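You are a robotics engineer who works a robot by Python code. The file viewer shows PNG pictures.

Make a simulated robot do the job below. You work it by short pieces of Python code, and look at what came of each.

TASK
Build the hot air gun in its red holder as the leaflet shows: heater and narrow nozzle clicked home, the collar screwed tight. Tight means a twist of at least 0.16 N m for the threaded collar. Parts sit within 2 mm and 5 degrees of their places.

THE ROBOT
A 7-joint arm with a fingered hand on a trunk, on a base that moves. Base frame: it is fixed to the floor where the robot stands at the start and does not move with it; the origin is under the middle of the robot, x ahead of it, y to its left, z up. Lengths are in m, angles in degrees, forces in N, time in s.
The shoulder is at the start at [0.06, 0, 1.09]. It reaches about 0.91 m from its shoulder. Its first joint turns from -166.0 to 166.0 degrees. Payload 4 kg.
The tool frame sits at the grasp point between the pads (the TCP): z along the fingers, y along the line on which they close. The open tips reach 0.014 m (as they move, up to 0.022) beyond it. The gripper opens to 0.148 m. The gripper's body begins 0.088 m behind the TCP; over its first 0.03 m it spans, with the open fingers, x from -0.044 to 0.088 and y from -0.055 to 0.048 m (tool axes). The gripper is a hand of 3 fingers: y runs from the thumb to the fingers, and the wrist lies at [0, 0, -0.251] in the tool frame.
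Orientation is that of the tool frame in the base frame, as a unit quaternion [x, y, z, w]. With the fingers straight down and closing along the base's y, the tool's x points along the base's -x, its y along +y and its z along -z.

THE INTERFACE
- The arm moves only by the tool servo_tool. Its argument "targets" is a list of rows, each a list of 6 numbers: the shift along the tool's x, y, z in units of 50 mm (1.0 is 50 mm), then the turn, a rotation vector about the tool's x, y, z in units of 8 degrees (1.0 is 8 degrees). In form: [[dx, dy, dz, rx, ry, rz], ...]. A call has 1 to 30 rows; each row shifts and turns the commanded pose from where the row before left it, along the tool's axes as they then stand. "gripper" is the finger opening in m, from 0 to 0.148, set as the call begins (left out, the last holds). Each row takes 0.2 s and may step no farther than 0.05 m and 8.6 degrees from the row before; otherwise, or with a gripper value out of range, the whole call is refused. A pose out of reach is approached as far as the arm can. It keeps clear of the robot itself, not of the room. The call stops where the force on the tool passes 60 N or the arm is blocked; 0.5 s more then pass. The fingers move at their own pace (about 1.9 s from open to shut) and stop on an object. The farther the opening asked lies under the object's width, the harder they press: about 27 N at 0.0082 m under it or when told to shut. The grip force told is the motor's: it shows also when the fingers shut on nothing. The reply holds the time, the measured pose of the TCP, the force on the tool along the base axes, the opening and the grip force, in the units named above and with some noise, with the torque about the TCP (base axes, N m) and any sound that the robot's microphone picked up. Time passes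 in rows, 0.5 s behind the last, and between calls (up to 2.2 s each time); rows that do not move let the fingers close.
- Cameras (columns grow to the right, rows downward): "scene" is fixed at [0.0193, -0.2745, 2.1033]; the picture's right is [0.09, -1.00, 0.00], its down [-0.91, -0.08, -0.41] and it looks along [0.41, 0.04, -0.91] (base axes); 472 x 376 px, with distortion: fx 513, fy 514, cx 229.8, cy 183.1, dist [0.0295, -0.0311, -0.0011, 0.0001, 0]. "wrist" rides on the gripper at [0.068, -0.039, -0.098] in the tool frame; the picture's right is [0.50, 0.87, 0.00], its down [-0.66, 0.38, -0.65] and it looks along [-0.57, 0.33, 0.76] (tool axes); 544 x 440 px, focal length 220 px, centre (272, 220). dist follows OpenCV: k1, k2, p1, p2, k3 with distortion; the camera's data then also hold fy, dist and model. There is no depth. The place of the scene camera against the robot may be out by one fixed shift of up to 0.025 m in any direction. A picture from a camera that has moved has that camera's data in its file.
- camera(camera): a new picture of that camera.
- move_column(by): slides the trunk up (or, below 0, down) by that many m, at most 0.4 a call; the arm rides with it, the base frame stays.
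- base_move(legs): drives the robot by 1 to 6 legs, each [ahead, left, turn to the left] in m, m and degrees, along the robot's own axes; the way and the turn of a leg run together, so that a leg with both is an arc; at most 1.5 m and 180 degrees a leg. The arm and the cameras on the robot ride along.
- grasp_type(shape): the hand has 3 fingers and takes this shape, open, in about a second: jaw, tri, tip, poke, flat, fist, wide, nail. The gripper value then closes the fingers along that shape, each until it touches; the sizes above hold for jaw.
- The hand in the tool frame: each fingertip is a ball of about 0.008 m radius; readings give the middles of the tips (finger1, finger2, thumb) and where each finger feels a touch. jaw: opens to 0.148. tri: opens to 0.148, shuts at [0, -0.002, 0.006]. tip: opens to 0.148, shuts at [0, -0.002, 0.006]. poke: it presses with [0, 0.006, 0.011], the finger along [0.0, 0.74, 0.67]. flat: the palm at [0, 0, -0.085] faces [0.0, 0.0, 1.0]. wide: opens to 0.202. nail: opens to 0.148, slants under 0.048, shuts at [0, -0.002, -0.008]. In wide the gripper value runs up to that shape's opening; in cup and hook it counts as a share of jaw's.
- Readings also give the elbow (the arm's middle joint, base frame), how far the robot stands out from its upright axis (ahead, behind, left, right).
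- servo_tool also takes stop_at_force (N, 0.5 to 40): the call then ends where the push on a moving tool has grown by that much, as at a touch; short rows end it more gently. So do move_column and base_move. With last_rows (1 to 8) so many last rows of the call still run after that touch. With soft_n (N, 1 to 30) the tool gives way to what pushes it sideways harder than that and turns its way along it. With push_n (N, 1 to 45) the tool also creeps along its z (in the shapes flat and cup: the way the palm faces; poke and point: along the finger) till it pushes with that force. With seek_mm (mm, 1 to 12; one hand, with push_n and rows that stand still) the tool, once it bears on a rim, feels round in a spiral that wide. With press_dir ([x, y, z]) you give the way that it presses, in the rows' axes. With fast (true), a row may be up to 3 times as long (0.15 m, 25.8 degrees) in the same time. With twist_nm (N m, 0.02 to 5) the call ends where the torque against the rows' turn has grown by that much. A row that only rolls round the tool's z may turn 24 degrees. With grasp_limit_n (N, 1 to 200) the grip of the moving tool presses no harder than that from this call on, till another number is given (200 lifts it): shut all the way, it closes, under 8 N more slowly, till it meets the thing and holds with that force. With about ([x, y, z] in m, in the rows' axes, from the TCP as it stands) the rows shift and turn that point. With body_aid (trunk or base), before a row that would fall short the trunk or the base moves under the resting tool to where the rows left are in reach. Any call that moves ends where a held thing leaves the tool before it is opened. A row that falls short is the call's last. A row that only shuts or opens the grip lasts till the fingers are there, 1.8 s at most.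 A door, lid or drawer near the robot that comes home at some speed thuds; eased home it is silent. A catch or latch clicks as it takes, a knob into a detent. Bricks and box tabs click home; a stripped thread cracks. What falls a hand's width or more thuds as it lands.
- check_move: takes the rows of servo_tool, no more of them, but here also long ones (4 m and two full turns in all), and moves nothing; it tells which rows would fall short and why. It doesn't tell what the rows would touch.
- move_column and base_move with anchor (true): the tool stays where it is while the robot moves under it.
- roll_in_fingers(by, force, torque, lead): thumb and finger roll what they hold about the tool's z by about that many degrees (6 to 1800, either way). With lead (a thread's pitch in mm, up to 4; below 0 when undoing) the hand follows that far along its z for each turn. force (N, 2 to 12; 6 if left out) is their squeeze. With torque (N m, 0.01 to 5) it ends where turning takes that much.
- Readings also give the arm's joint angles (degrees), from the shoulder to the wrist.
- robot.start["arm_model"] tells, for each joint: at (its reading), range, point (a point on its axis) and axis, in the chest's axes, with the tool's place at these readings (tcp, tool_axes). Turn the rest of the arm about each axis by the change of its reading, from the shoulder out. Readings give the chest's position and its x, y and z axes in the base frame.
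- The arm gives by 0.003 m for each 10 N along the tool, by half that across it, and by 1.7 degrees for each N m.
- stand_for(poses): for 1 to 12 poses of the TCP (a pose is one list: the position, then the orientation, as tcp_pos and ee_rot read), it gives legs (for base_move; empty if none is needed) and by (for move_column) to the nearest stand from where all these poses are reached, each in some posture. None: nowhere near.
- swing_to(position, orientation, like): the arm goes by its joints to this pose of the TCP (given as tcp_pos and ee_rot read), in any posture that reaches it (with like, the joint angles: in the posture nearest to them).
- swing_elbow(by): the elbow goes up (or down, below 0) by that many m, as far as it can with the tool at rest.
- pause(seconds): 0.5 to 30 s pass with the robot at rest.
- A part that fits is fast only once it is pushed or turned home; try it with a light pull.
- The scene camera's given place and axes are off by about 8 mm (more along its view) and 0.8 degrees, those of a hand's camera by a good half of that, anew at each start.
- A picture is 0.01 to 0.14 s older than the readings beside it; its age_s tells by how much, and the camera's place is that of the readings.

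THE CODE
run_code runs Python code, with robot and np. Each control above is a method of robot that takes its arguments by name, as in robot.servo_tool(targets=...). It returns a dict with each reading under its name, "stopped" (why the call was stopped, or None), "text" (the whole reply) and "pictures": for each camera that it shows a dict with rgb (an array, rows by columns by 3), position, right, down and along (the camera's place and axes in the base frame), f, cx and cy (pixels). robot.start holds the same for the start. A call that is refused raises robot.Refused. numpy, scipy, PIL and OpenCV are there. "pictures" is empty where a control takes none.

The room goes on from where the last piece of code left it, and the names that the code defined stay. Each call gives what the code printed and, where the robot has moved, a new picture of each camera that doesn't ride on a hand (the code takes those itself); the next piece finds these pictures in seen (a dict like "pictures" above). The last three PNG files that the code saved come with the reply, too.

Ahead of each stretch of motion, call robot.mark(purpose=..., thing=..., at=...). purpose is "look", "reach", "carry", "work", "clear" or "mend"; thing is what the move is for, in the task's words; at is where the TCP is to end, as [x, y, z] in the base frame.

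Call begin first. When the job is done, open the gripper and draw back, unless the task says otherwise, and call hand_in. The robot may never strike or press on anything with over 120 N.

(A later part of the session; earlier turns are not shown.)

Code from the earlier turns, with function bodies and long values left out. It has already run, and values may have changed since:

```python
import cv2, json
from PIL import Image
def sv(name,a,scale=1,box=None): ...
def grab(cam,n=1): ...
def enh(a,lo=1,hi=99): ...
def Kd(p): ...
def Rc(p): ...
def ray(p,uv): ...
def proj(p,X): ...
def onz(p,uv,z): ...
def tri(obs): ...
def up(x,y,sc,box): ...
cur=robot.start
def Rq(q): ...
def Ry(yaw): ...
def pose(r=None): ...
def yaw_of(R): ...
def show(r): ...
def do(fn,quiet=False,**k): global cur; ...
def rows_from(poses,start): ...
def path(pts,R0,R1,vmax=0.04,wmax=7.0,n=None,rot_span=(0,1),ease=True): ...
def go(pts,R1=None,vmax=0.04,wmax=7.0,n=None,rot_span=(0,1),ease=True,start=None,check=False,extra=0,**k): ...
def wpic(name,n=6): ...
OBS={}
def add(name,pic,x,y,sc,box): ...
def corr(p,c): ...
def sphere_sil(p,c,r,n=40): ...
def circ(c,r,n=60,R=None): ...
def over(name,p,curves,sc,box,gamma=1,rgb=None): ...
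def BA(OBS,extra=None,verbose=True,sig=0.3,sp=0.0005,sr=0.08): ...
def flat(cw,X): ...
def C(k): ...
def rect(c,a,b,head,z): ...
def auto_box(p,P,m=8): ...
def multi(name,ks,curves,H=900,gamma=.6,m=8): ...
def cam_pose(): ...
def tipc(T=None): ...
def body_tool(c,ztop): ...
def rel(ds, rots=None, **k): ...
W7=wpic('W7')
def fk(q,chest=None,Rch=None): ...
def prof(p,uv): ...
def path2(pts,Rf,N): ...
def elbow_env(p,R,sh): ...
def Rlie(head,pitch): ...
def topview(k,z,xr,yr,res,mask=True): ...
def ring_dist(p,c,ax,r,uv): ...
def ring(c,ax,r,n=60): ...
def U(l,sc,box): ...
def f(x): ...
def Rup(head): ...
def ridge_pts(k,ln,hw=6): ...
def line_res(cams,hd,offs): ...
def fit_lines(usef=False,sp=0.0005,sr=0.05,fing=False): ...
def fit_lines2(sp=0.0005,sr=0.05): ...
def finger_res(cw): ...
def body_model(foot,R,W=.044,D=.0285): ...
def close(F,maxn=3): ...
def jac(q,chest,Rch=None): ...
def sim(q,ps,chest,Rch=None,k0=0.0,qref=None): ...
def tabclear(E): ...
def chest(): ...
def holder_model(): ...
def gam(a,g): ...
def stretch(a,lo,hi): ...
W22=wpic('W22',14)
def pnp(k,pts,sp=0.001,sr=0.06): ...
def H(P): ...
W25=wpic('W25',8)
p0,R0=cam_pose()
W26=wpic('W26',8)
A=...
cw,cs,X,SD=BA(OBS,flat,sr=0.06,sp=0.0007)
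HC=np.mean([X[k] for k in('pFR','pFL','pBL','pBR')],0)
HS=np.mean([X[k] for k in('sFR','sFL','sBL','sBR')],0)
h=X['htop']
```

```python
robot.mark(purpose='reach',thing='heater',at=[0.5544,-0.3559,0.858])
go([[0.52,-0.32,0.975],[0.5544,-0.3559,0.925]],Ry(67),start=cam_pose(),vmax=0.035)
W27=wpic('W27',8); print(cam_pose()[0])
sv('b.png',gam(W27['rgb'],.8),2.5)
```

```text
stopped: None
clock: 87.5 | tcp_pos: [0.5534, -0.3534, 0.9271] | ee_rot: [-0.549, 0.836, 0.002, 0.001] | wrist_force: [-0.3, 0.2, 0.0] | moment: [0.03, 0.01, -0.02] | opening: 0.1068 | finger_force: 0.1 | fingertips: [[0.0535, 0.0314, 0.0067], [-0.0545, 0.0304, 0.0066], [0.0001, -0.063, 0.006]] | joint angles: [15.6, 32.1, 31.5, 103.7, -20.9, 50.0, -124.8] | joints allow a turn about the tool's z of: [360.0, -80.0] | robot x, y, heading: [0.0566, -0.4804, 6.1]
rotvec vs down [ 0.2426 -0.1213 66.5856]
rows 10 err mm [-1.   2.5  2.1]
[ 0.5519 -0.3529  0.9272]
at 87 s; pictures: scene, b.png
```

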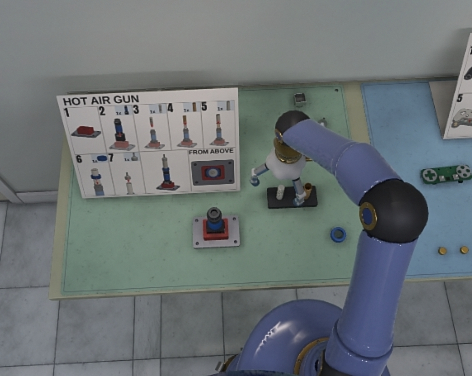

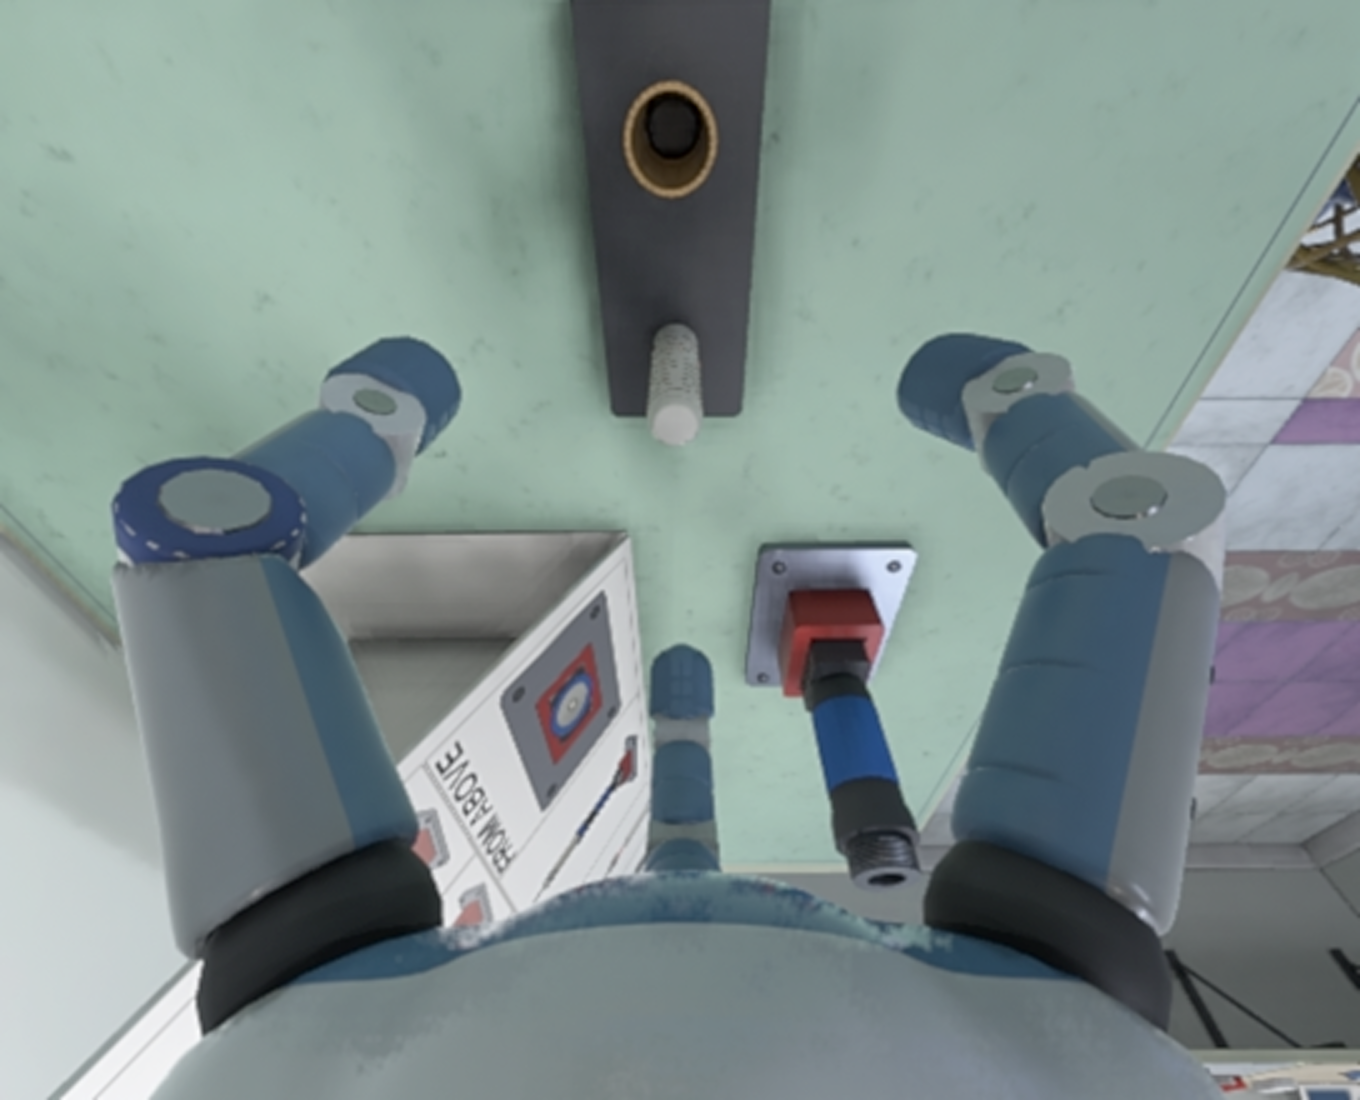

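```python
sv('a.png',np.hstack([W27['rgb'][120:190,245:295],W27['rgb'][20:90,243:293]]),12)
sv('b.png',gam(W27['rgb'],.7),8,(290,205,380,365))
```

```text
at 87 s; pictures: a.png, b.png
```

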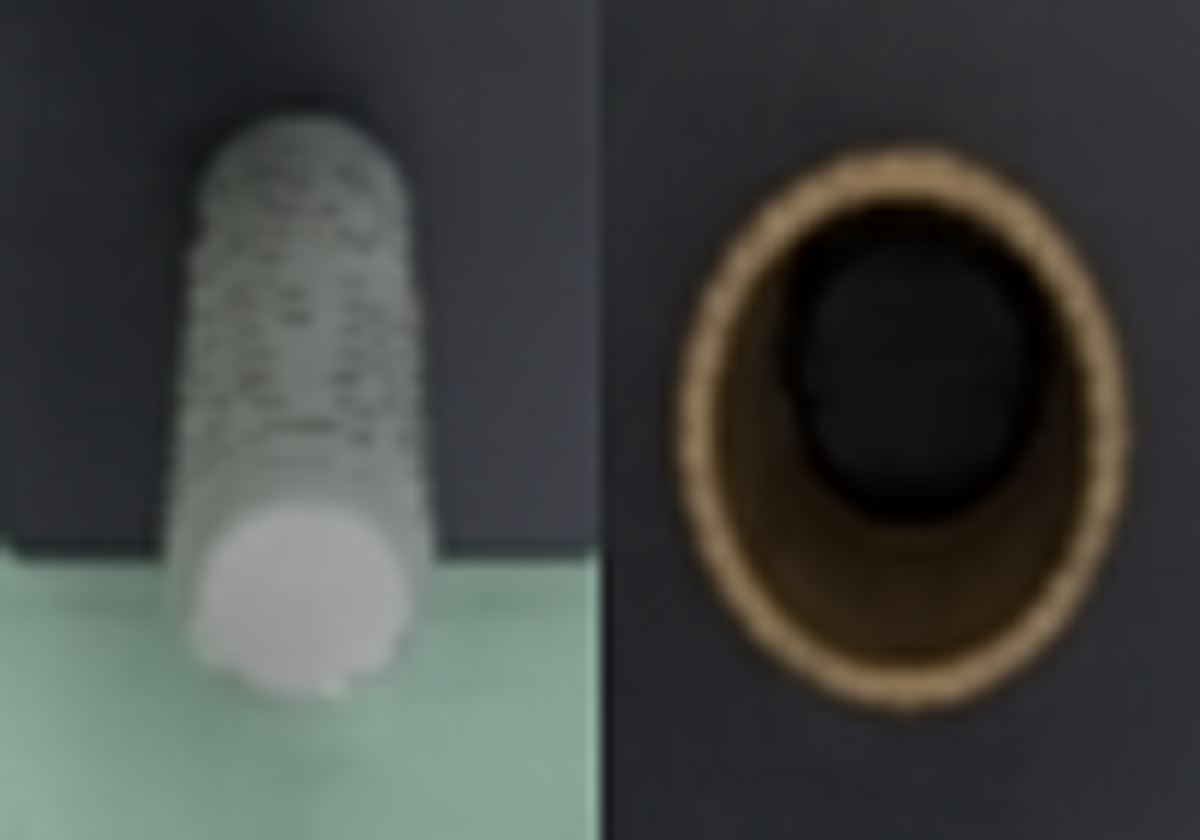

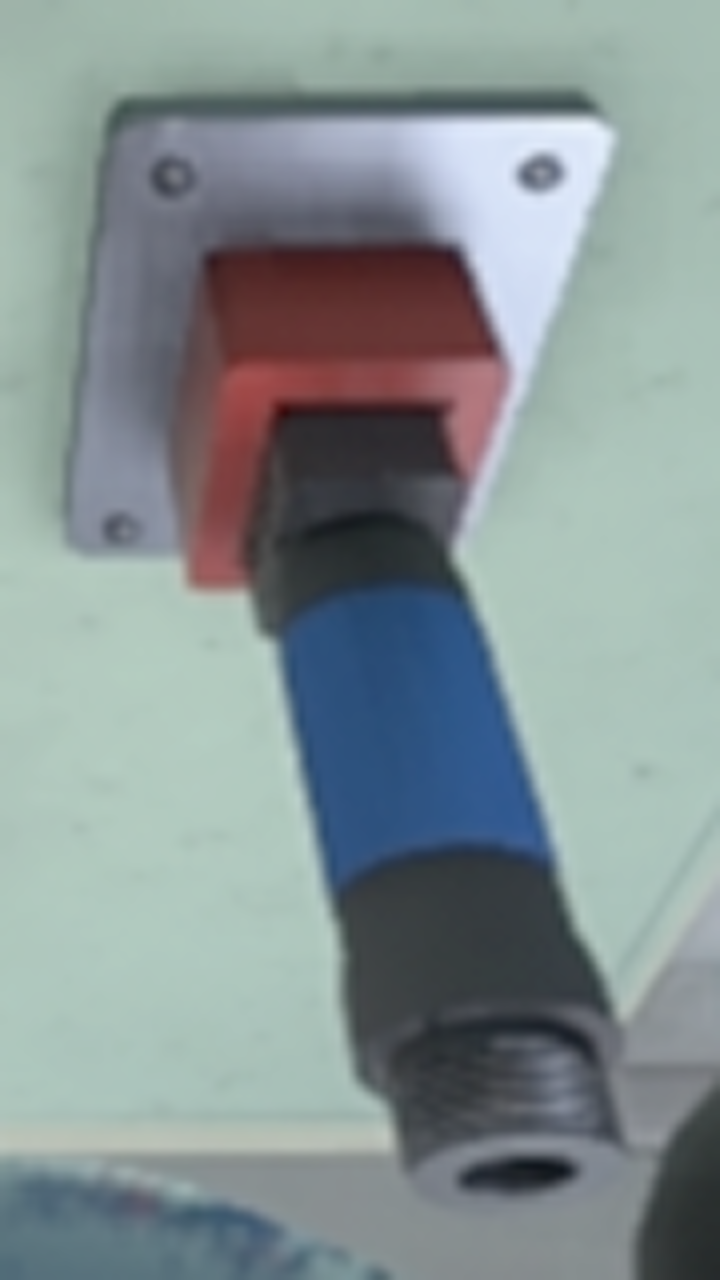

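```python
add('htop','W27',303,598,12,(245,120)); add('stop','W27',905-600,428,12,(243,20)); add('stop','W6',94,608,2.5,(0,0)); add('stop','W5',100,591,2.5,(0,0)); add('stop','W1',82,477,2.5,(0,0))
for n,xy in {'sFR':(541,172),'sBR':(173,177),'sBL':(121,528),'hole':(519,1172)}.items(): add(n,'W27',*xy,8,(290,205))
cw,cs,X,SD=BA(OBS,flat,sr=0.06,sp=0.0007)
for n in ('sFR','htop','stop','hole'): print(n,X[n],SD[n]*1e3)
HC=np.mean([X[k] for k in('pFR','pFL','pBL','pBR')],0)
p=C('W27'); h=onz(p,OBS['htop']['W27'],X['htop'][2]); print(h,cam_pose()[0])
print('heater w',np.linalg.norm(onz(p,up(165,560,12,(245,120)),.877)-onz(p,up(438,560,12,(245,120)),.877)),np.linalg.norm(onz(p,up(198,210,12,(245,120)),.815)-onz(p,up(410,210,12,(245,120)),.815)))
zs=X['stop'][2]; print('sleeve od/id',[np.linalg.norm(onz(p,up(a,428,12,(243,20)),zs)-onz(p,up(b,428,12,(243,20)),zs)) for a,b in ((78,530),(113,492))])
```

```text
cost 33.80781146433863 cw mm [-0.0096  2.4563 -4.334 ] [0.4588 0.4652 0.6195] deg [0.5198 0.0444 0.2437] [0.0381 0.0506 0.0688]
cs mm [-3.4462 -1.2803 41.5984] deg [-0.8108  0.0418  0.435 ]
{'S0': 0.16, 'W0': 0.2, 'W1': 0.19, 'W2': 0.15, 'W22': 0.06, 'W23': 0.06, 'W25': 0.17, 'W26': 0.17, 'W27': 0.12, 'W3': 0.04, 'W5': 0.18, 'W6': 0.12}
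S0 [0. 0. 0.] [0. 0. 0.]
W0 [-0.09  0.06 -0.26] [-0.01 -0.01 -0.02]
W1 [ 0.12  0.61 -0.55] [-0.03 -0.01 -0.02]
W2 [-0.11 -0.63  0.18] [ 0.02 -0.    0.02]
W22 [ 0.09  0.81 -0.35] [-0.02 -0.01  0.01]
W23 [-0.1  -0.17 -0.06] [ 0.   -0.01  0.  ]
W25 [0.05 1.05 0.07] [-0.03 -0.   -0.02]
W26 [ 0.98 -0.32  0.57] [-0.    0.05  0.  ]
W27 [-0.13 -0.43 -0.04] [ 0.01  0.01 -0.  ]
W3 [-0.76  0.39 -0.22] [-0.   -0.01 -0.  ]
W5 [-0.78 -1.33  0.21] [ 0.03 -0.01  0.02]
W6 [ 0.5  -0.28  0.24] [0.   0.01 0.01]
sFR [ 0.4244 -0.249   0.8114] [0.5325 0.5142 0.8458]
htop [ 0.5536 -0.3554  0.8809] [0.5781 0.5957 0.8005]
stop [ 0.5621 -0.423   0.8759] [0.6013 0.6909 0.8812]
hole [ 0.4494 -0.1966  0.9473] [0.5548 0.5524 0.7679]
[ 0.5535 -0.3548  0.8809] [ 0.5519 -0.3529  0.9272]
heater w 0.017333084578511352 0.017263669425112066
sleeve od/id [np.float64(0.021296139368419363), np.float64(0.01785667485930482)]
at 87 s; pictures: none, as the robot has not moved
```

```python
go([[0.5535,-0.3548,0.90],[0.5535,-0.3548,0.860]],Ry(67),start=cam_pose(),vmax=0.018,gripper=0.04)
W28=wpic('W28',3); pt,Rt=cam_pose(); print(pt)
def heater_model(t,ax=(0,0,1.)):
    ax=np.array(ax,float); return [ring(t,ax,.0066),ring(t-ax*.003,ax,.0085),ring(t-ax*.066,ax,.0085)]
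sv('b.png',gam(W28['rgb'],.8),2.5)
over('a.png',C('W28'),heater_model(h)+[pt+Rt.apply([[0,0,-.021],[0,0,.045]])],7,(220,120,324,270),1)
```

```text
stopped: None
clock: 88.9 | tcp_pos: [0.5551, -0.3562, 0.8588] | ee_rot: [-0.552, 0.834, -0.002, -0.002] | wrist_force: [0.9, -0.6, 0.3] | moment: [-0.01, 0.05, 0.02] | opening: 0.0471 | finger_force: 2.2 | fingertips: [[0.0239, 0.014, 0.0052], [-0.0246, 0.0134, 0.0048], [-0.0002, -0.032, 0.0047]] | joint angles: [12.4, 39.5, 27.3, 105.0, -26.3, 42.0, -121.3] | joints allow a turn about the tool's z of: [360.0, -80.0] | robot x, y, heading: [0.0566, -0.4804, 6.1]
rotvec vs down [-0.2427  0.2427 66.9986]
rows 5 err mm [ 1.6 -1.4 -1.2]
[ 0.5551 -0.356   0.8591]
at 89 s; pictures: scene, b.png, a.png
```

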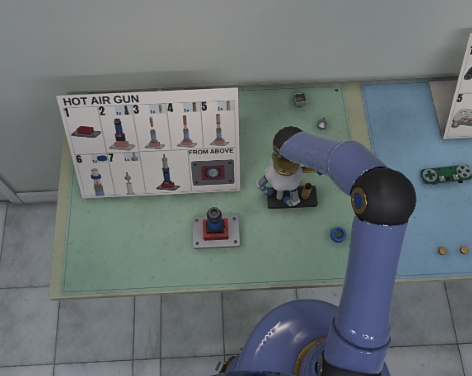

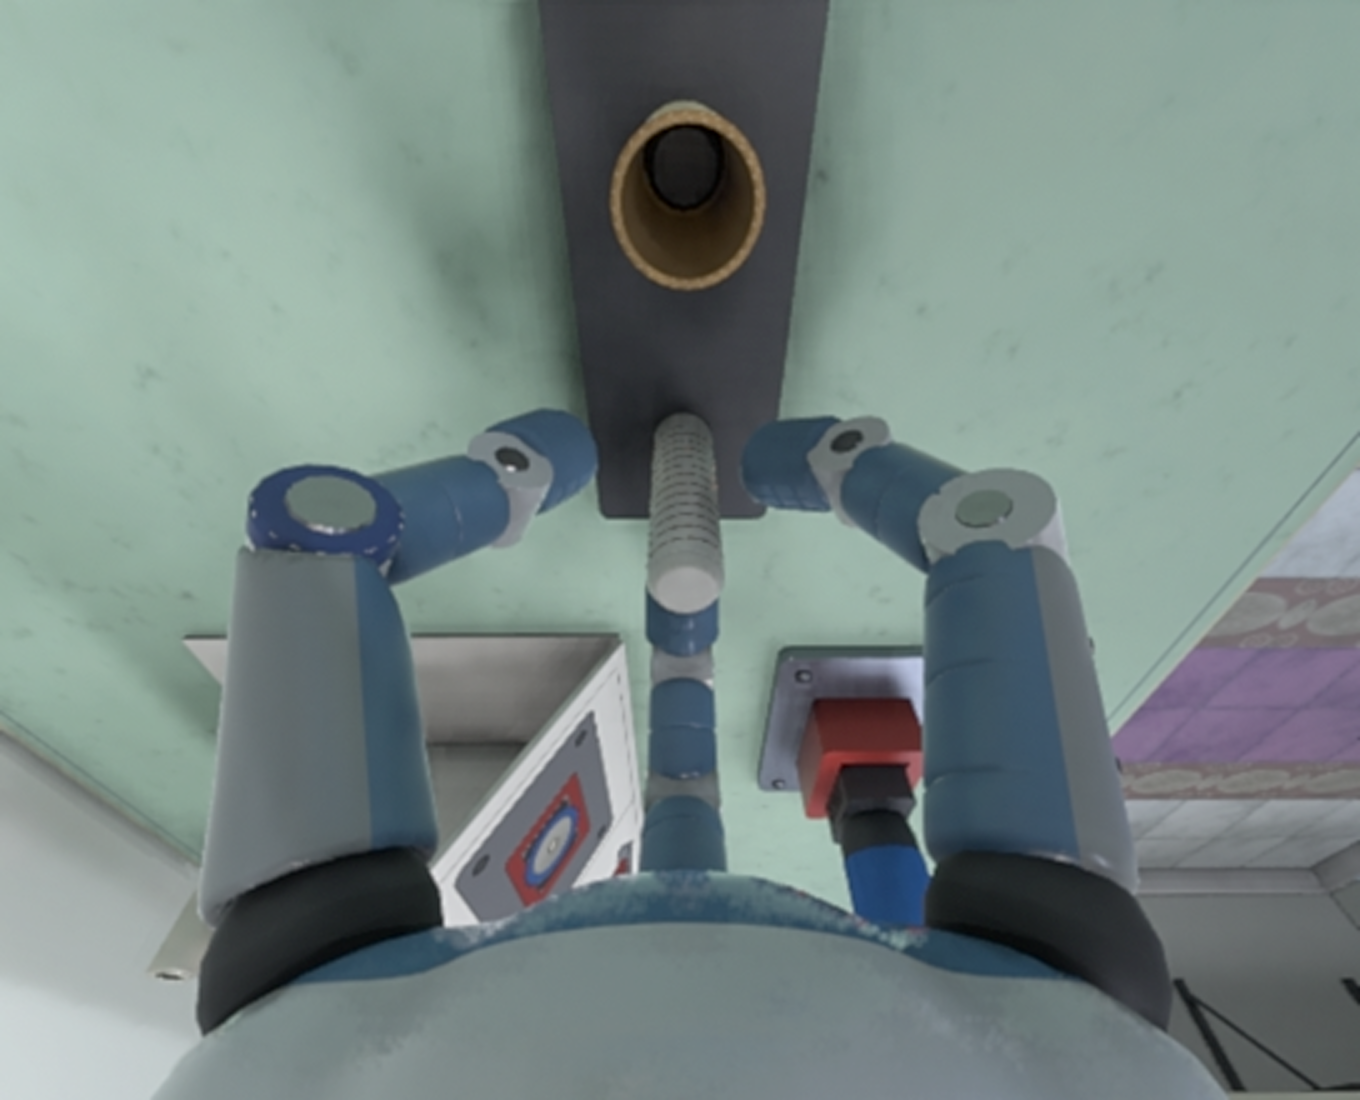

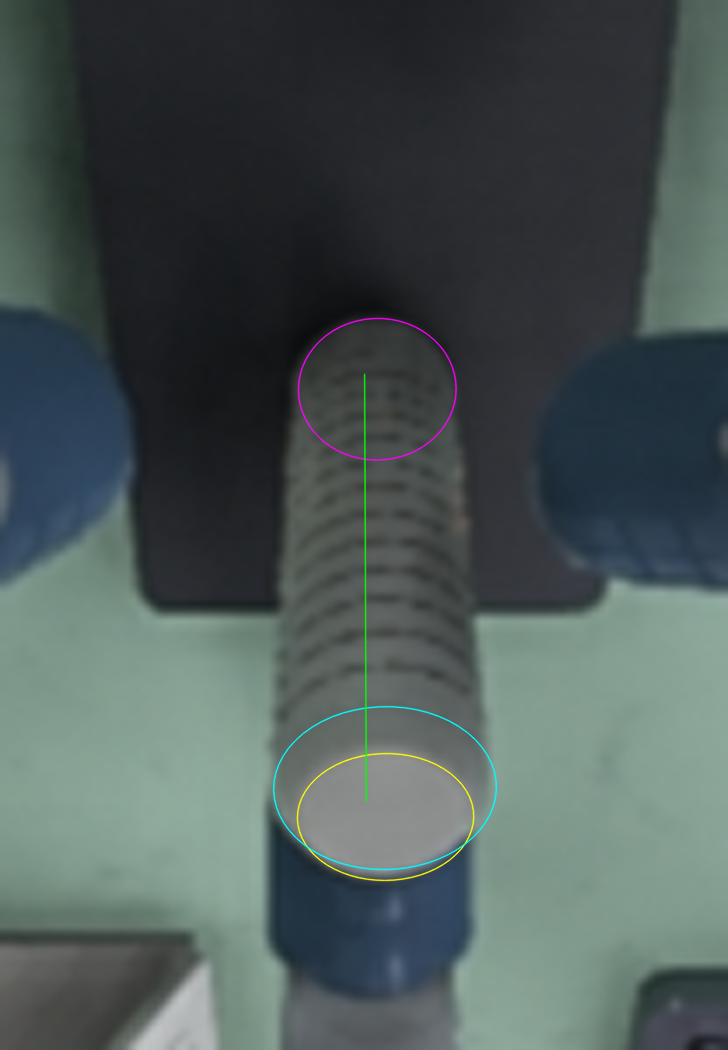

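```python
h2=onz(C('W28'),up(383,813,7,(220,120)),h[2]); d=(h2-pt)*[1,1,0]; print(d)
rel([d,d,d],gripper=0.0,grasp_limit_n=9,quiet=True)
for i in range(3):
    if cur['finger_force']>7: break
    do('pause',seconds=0.7,quiet=True)
show(cur); print(tipc())
W29=wpic('W29',6); pt,Rt=cam_pose(); print(pt)
sv('b.png',gam(W29['rgb'],.8),2.5)
over('a.png',C('W29'),heater_model(h2)+[pt+Rt.apply([[0,0,-.021],[0,0,.045]])],7,(220,120,324,270),1)
```

```text
[-0.0013  0.0006  0.    ]
cam tcp [ 0.5536 -0.3555  0.8593] [-0.4148  0.1735 67.1001] moved mm [-1.4506  0.5265  0.1841]
stopped: None
clock: 90.8 | tcp_pos: [0.5545, -0.3545, 0.8595] | ee_rot: [-0.552, 0.834, -0.003, -0.001] | wrist_force: [0.3, -0.4, -0.3] | mean force: [-0.06, -0.23, 0.4] | moment: [0.03, -0.01, -0.01] | opening: 0.015 | finger_force: 9.1 | fingertips: [[0.012, 0.0073, 0.0049], [-0.0111, 0.0072, 0.0051], [0.0001, -0.0159, 0.0058]] | touch: [[0.0067, 0.0038, 0.0045], [-0.0068, 0.0024, 0.0055], [-0.0005, -0.0089, 0.0042]] | joint angles: [12.3, 39.3, 27.3, 105.2, -26.3, 41.9, -121.1] | robot x, y, heading: [0.0566, -0.4804, 6.1]
rotvec vs down [-0.3641  0.1214 66.9986]
(array([ 0.0005, -0.0014]), np.float64(0.014458300161499153))
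[ 0.5536 -0.3555  0.8592]
at 91 s; pictures: scene, b.png, a.png
```

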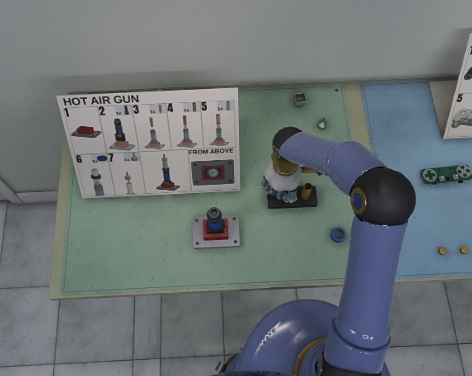

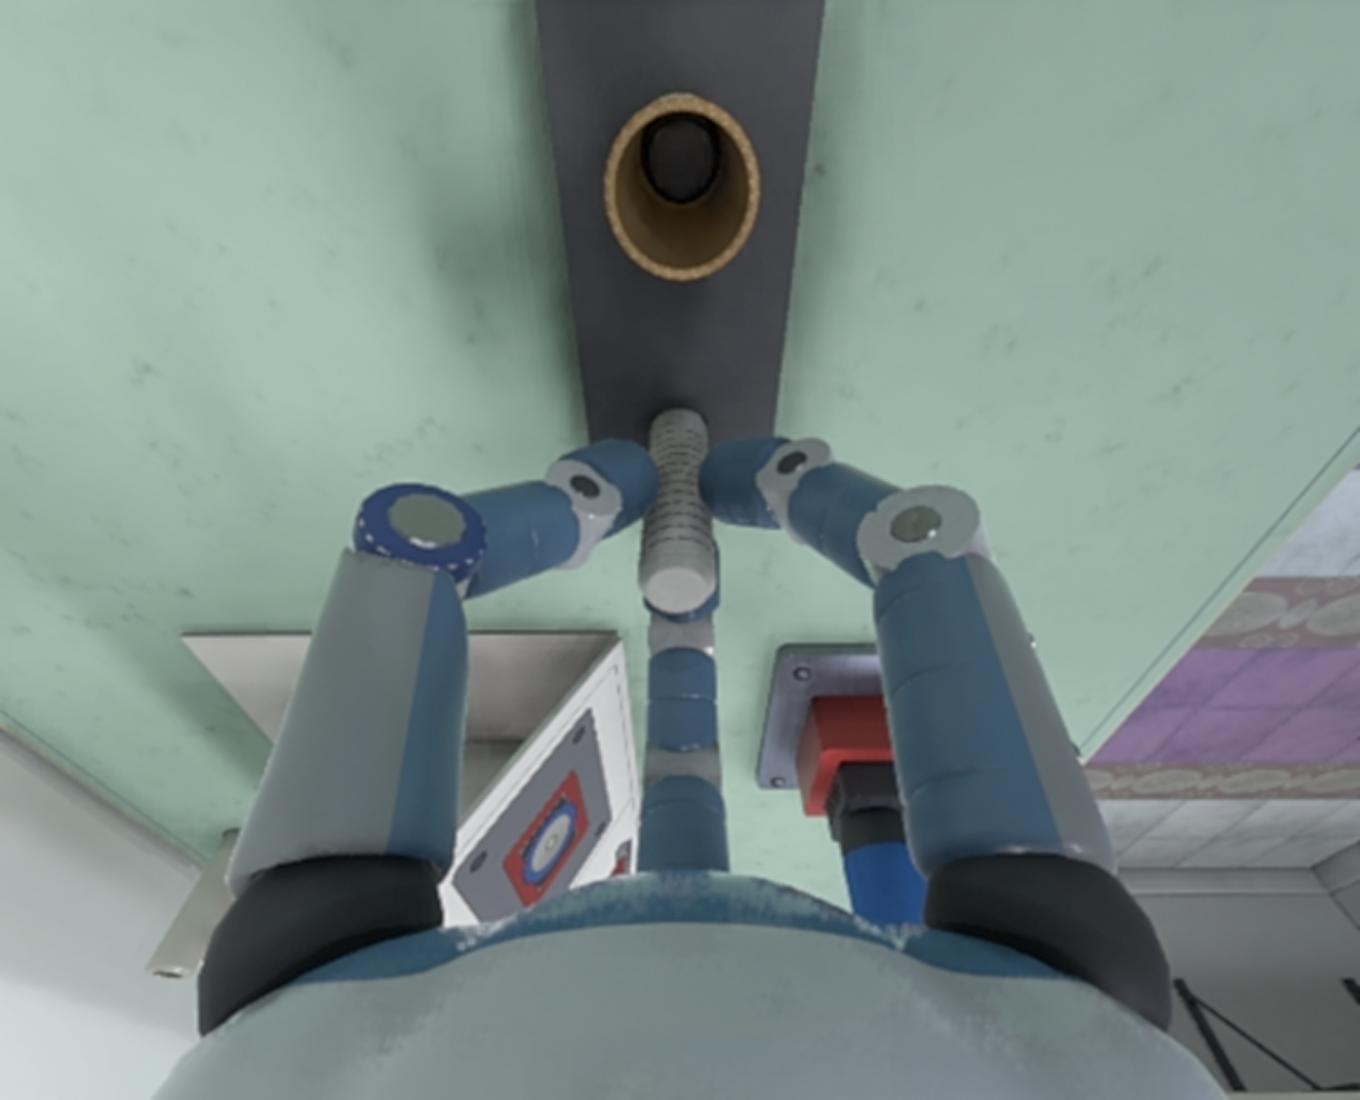

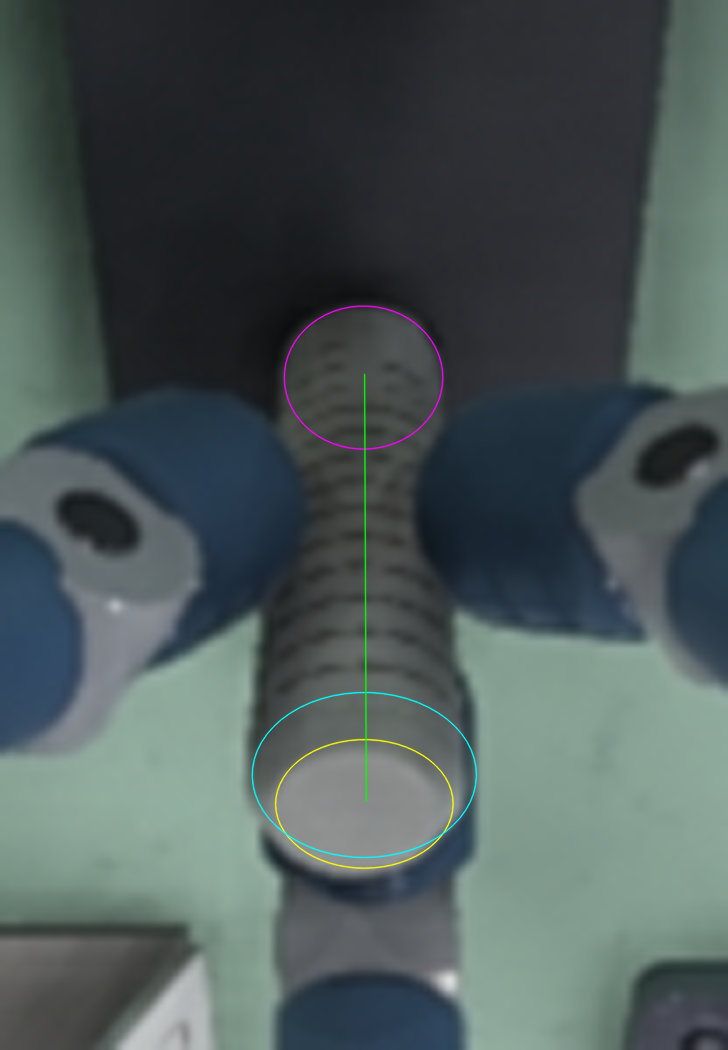

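```python
SK=X['hole'].copy()
robot.mark(purpose='carry',thing='heater into the body',at=[float(SK[0]),float(SK[1]),0.992])
p0,R0=cam_pose()
ps=[(p0+[0,0,z],R0) for z in (0.003,0.009,0.018)]+path([p0+[0,0,0.018],p0+[-0.002,0.003,0.05],[0.515,-0.297,1.0],[0.465,-0.22,1.022],[SK[0],SK[1],1.018]],R0,Ry(67),vmax=0.033)
do('servo_tool',targets=rows_from(ps,(p0,R0))); print(tipc())
W30=wpic('W30',10); pt,Rt=cam_pose(); print(pt,yaw_of(Rt))
sv('b.png',gam(W30['rgb'],.8),2.5)
sv('a.png',gam(W30['rgb'],.7),7,(215,60,330,255))
```

```text
stopped: None
clock: 94.1 | tcp_pos: [0.4484, -0.1979, 1.0195] | ee_rot: [-0.552, 0.834, 0.001, -0.003] | wrist_force: [-0.8, 0.0, -1.3] | moment: [0.0, -0.02, 0.03] | opening: 0.015 | finger_force: 9.4 | fingertips: [[0.012, 0.0073, 0.0049], [-0.0111, 0.0072, 0.0051], [0.0001, -0.0159, 0.0058]] | touch: [[0.007, 0.0044, 0.0053], [-0.0068, 0.003, 0.0048], [0.0003, -0.0097, 0.0049]] | joint angles: [-0.6, 21.7, 39.9, 102.1, -15.4, 62.0, -104.9] | joints allow a turn about the tool's z of: [300.0, -110.0] | robot x, y, heading: [0.0566, -0.4804, 6.1]
rotvec vs down [ 0.1214  0.3641 66.9986]
(array([ 0.0005, -0.0014]), np.float64(0.014458300161499153))
[ 0.449  -0.1983  1.0208] [ 0.1136  0.1877 67.1186]
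at 94 s; pictures: scene, b.png, a.png
```

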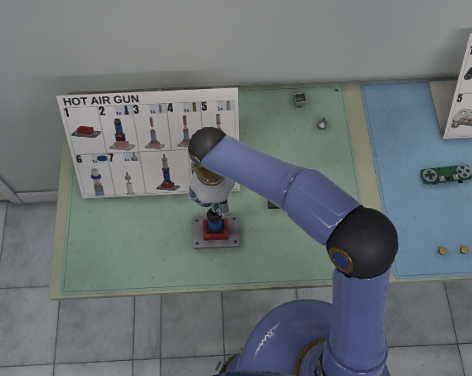

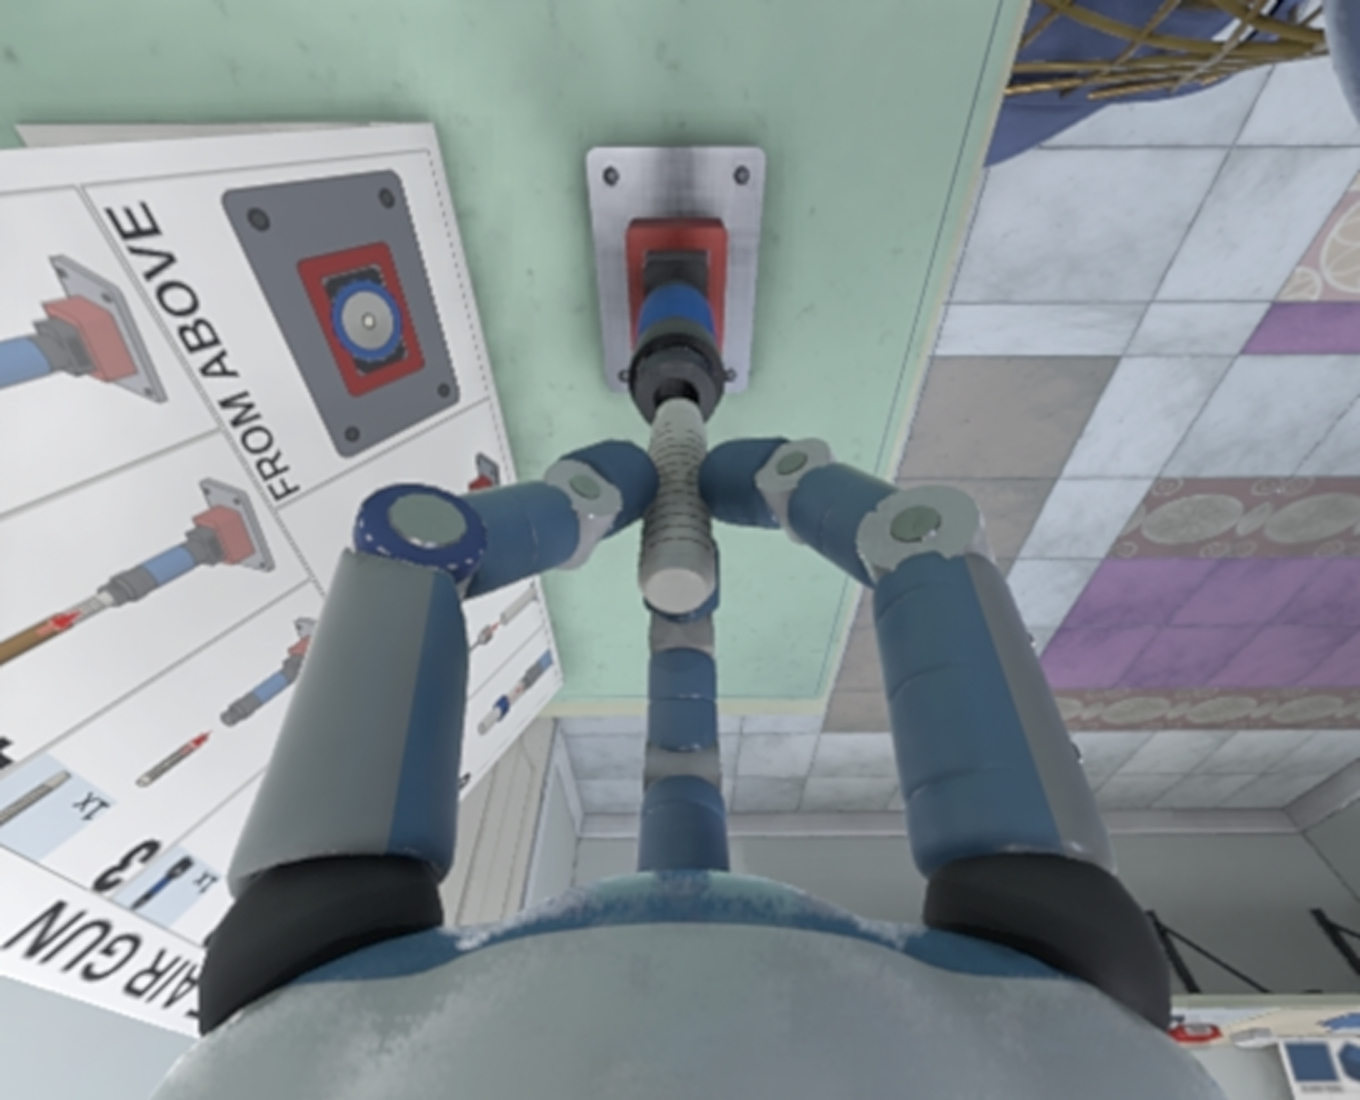

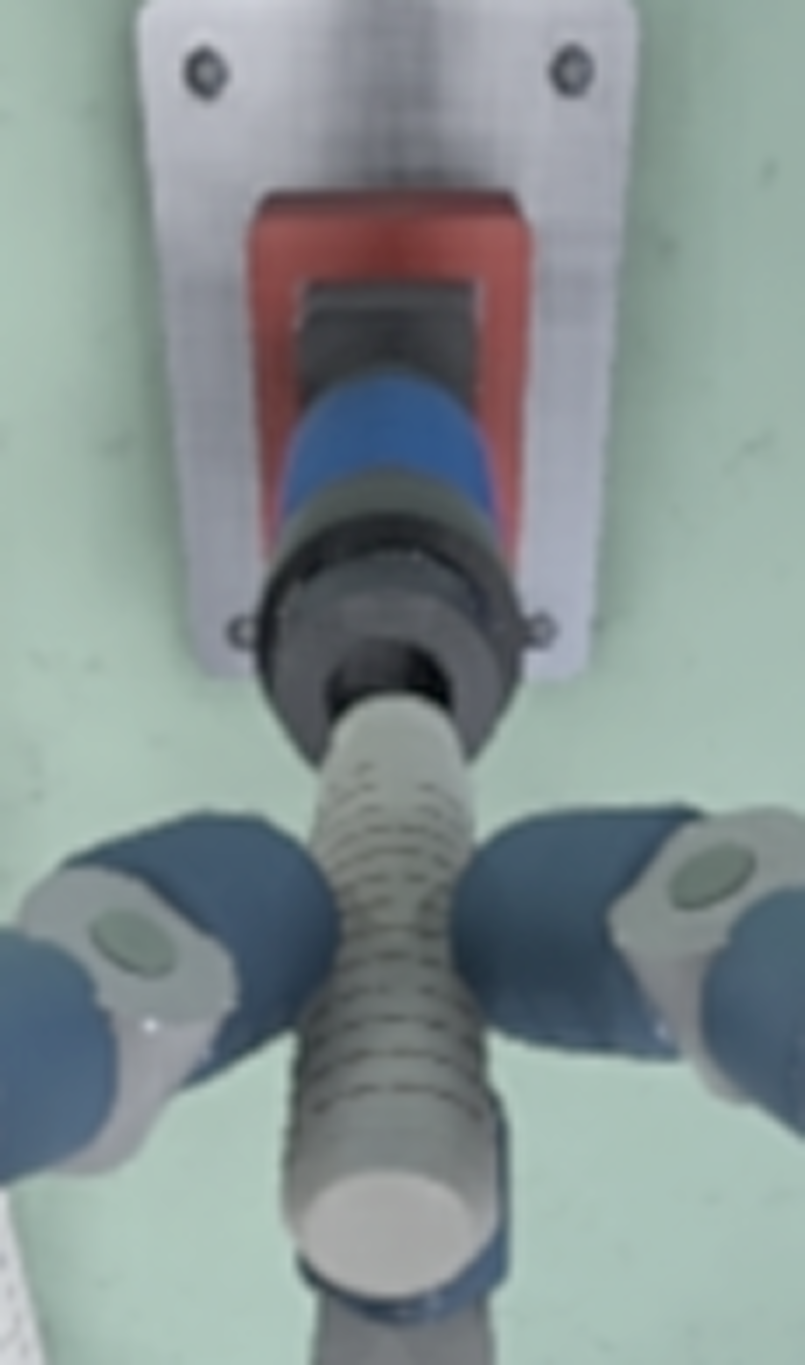

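```python
B8=(215,60)
p=pnp('W30',{'sFR':up(572,70,7,B8),'sBR':up(206,73,7,B8),'pFR':up(479,283,7,B8),'pBR':up(301,284,7,B8)})
sh=p['position']-C('W30')['position']; ptc=pt+sh; print(ptc)
sv('a.png',gam(W30['rgb'],.8),20,(245,135,297,190))
ax=Rt.apply([0,0,-1.]); 
over('b.png',p,[circ(SK,.0078),circ(SK,.0135),ring(ptc-ax*.052,ax,.0074),ring(ptc-ax*.044,ax,.0083),ring(ptc+ax*.0217,ax,.0066)],10,(235,125,310,255),.8)
```

```text
pnp shift mm [-0.1554 -0.3315 -0.4311] res [-0.04  0.27  0.11 -0.05  0.12 -0.13 -0.18 -0.12]
[ 0.4488 -0.1987  1.0204]
at 94 s; pictures: a.png, b.png
```

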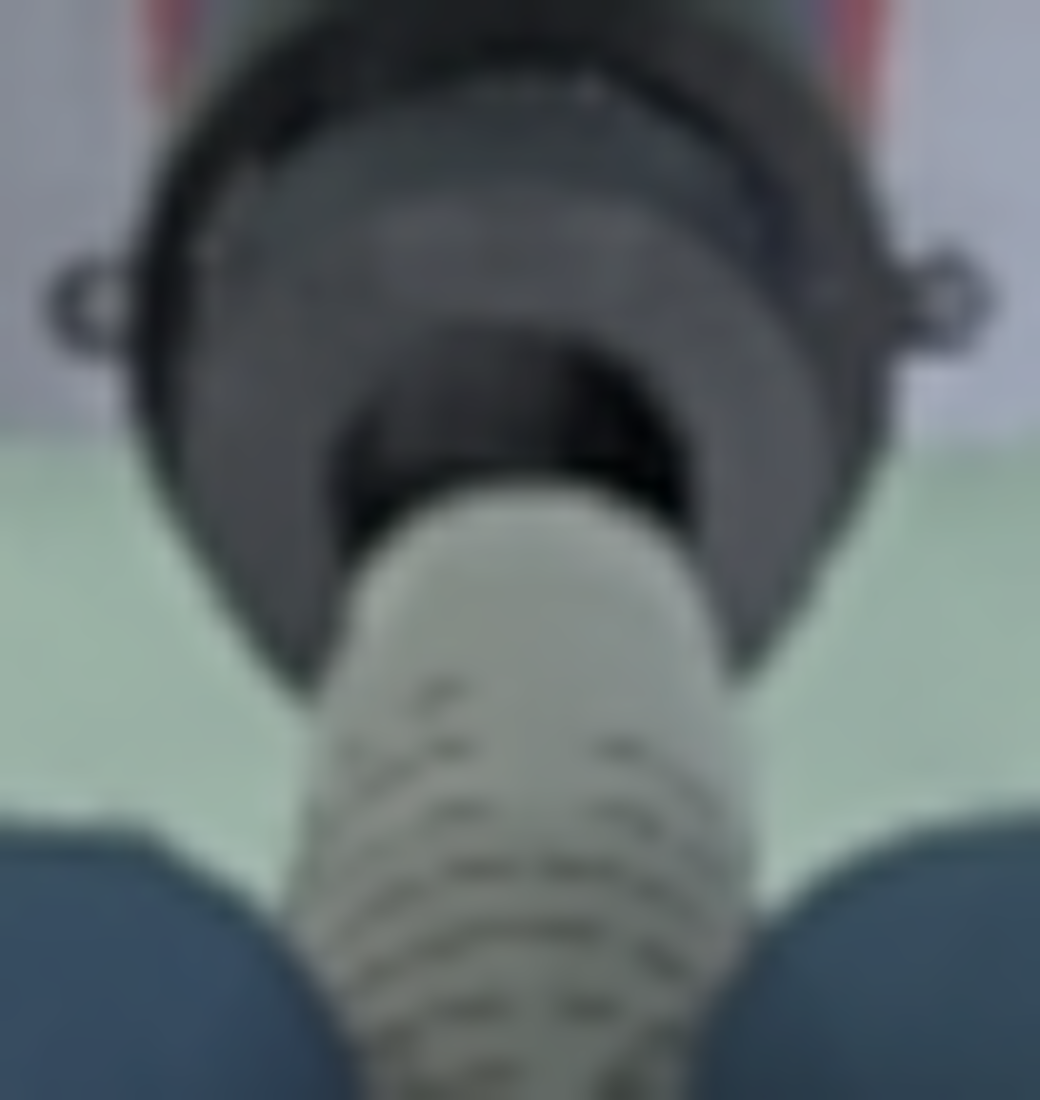

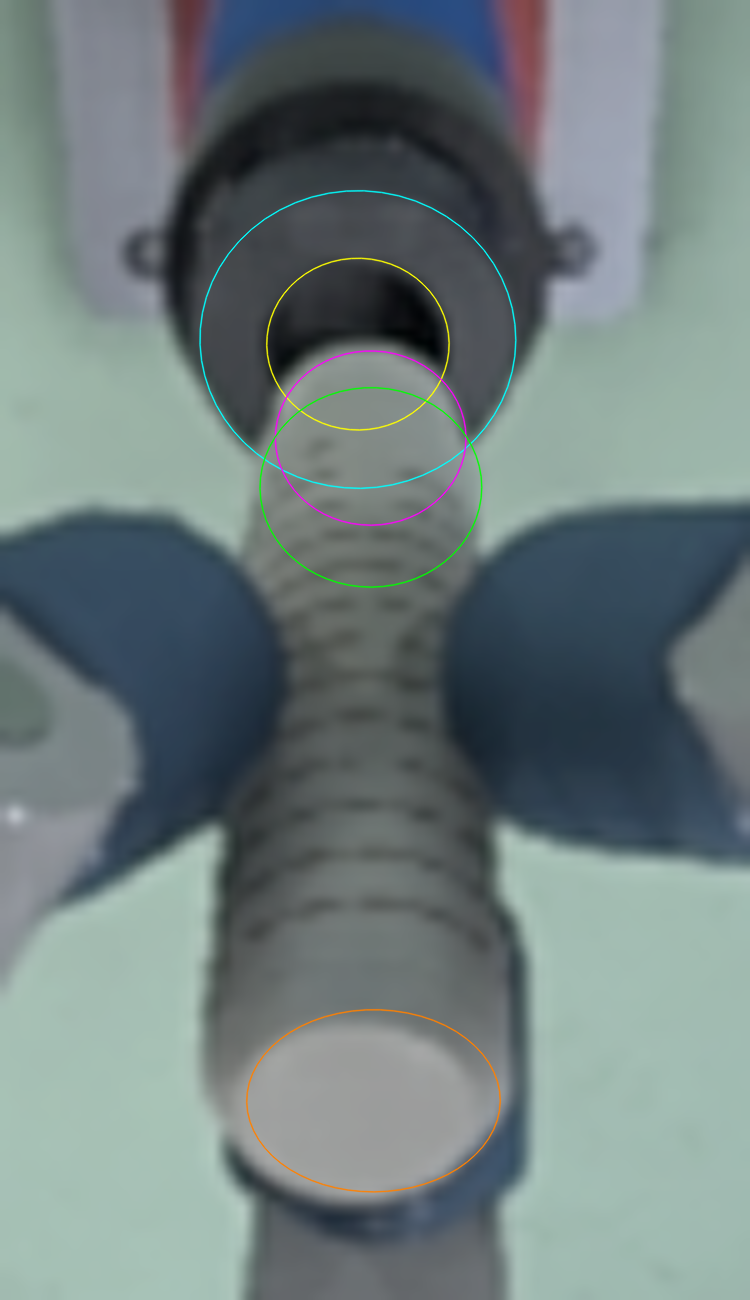

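```python
import re,ast
def cmd_pos():
    # commanded TCP place, from check_move's fingertip report (nothing moves)
    Rt=cam_pose()[1]; T=Rt.apply(np.array(cur['fingertips'])); out=[]
    for k in range(5):
        d=np.array([1,1,1.])*(k-2)*0.0002
        t=robot.check_move(targets=[list(map(float,Rt.inv().apply(d)/0.05))+[0,0,0]])['text']
        F=np.array(ast.literal_eval(re.search(r'\(base frame\): (\[\[.*\]\])',t).group(1))); out.append((F-T).mean(0)-d)
    return np.mean(out,0)
cp=cmd_pos(); print(cp,cam_pose()[0],cur['tcp_pos'])
```

```text
[ 0.4499 -0.1974  1.0191] [ 0.449  -0.1983  1.0208] [0.4484, -0.1979, 1.0195]
at 94 s; pictures: scene
```

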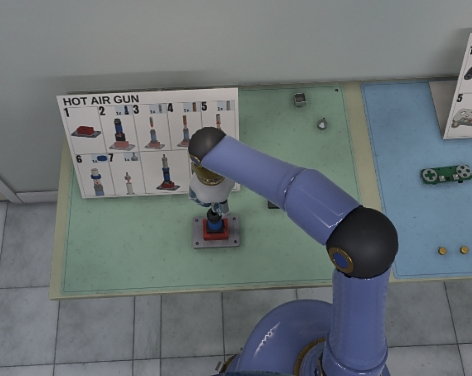

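```python
d=np.array([0.0,0.0012,-0.0145])
rel([d*s for s in (0.3,0.65,0.9,1)],stop_at_force=2.5)
W31=wpic('W31',10); pt,Rt=cam_pose()
sv('a.png',gam(W31['rgb'],.8),20,(245,135,297,190))
sv('b.png',gam(W31['rgb'],.7),7,(215,60,330,255))
```

```text
stopped: None
clock: 95.4 | tcp_pos: [0.4504, -0.1975, 1.0044] | ee_rot: [-0.552, 0.834, 0.002, -0.002] | wrist_force: [-0.9, 0.1, -0.4] | moment: [-0.01, -0.02, 0.05] | opening: 0.0151 | finger_force: 8.9 | fingertips: [[0.012, 0.0073, 0.0049], [-0.0115, 0.0056, 0.0046], [0.0001, -0.0159, 0.0058]] | touch: [[0.007, 0.0039, 0.0047], [-0.0065, 0.0031, 0.0049], [-0.0009, -0.0102, 0.0051]] | joint angles: [-1.4, 23.3, 39.4, 103.1, -16.6, 59.7, -103.9] | joints allow a turn about the tool's z of: [300.0, -100.0] | robot x, y, heading: [0.0566, -0.4804, 6.1]
rotvec vs down [ 0.2427  0.2427 66.9986]
cam tcp [ 0.4499 -0.1961  1.0039] [ 0.2387  0.2792 67.0873] moved mm [  0.9059   2.2929 -16.9063]
at 95 s; pictures: scene, a.png, b.png
```

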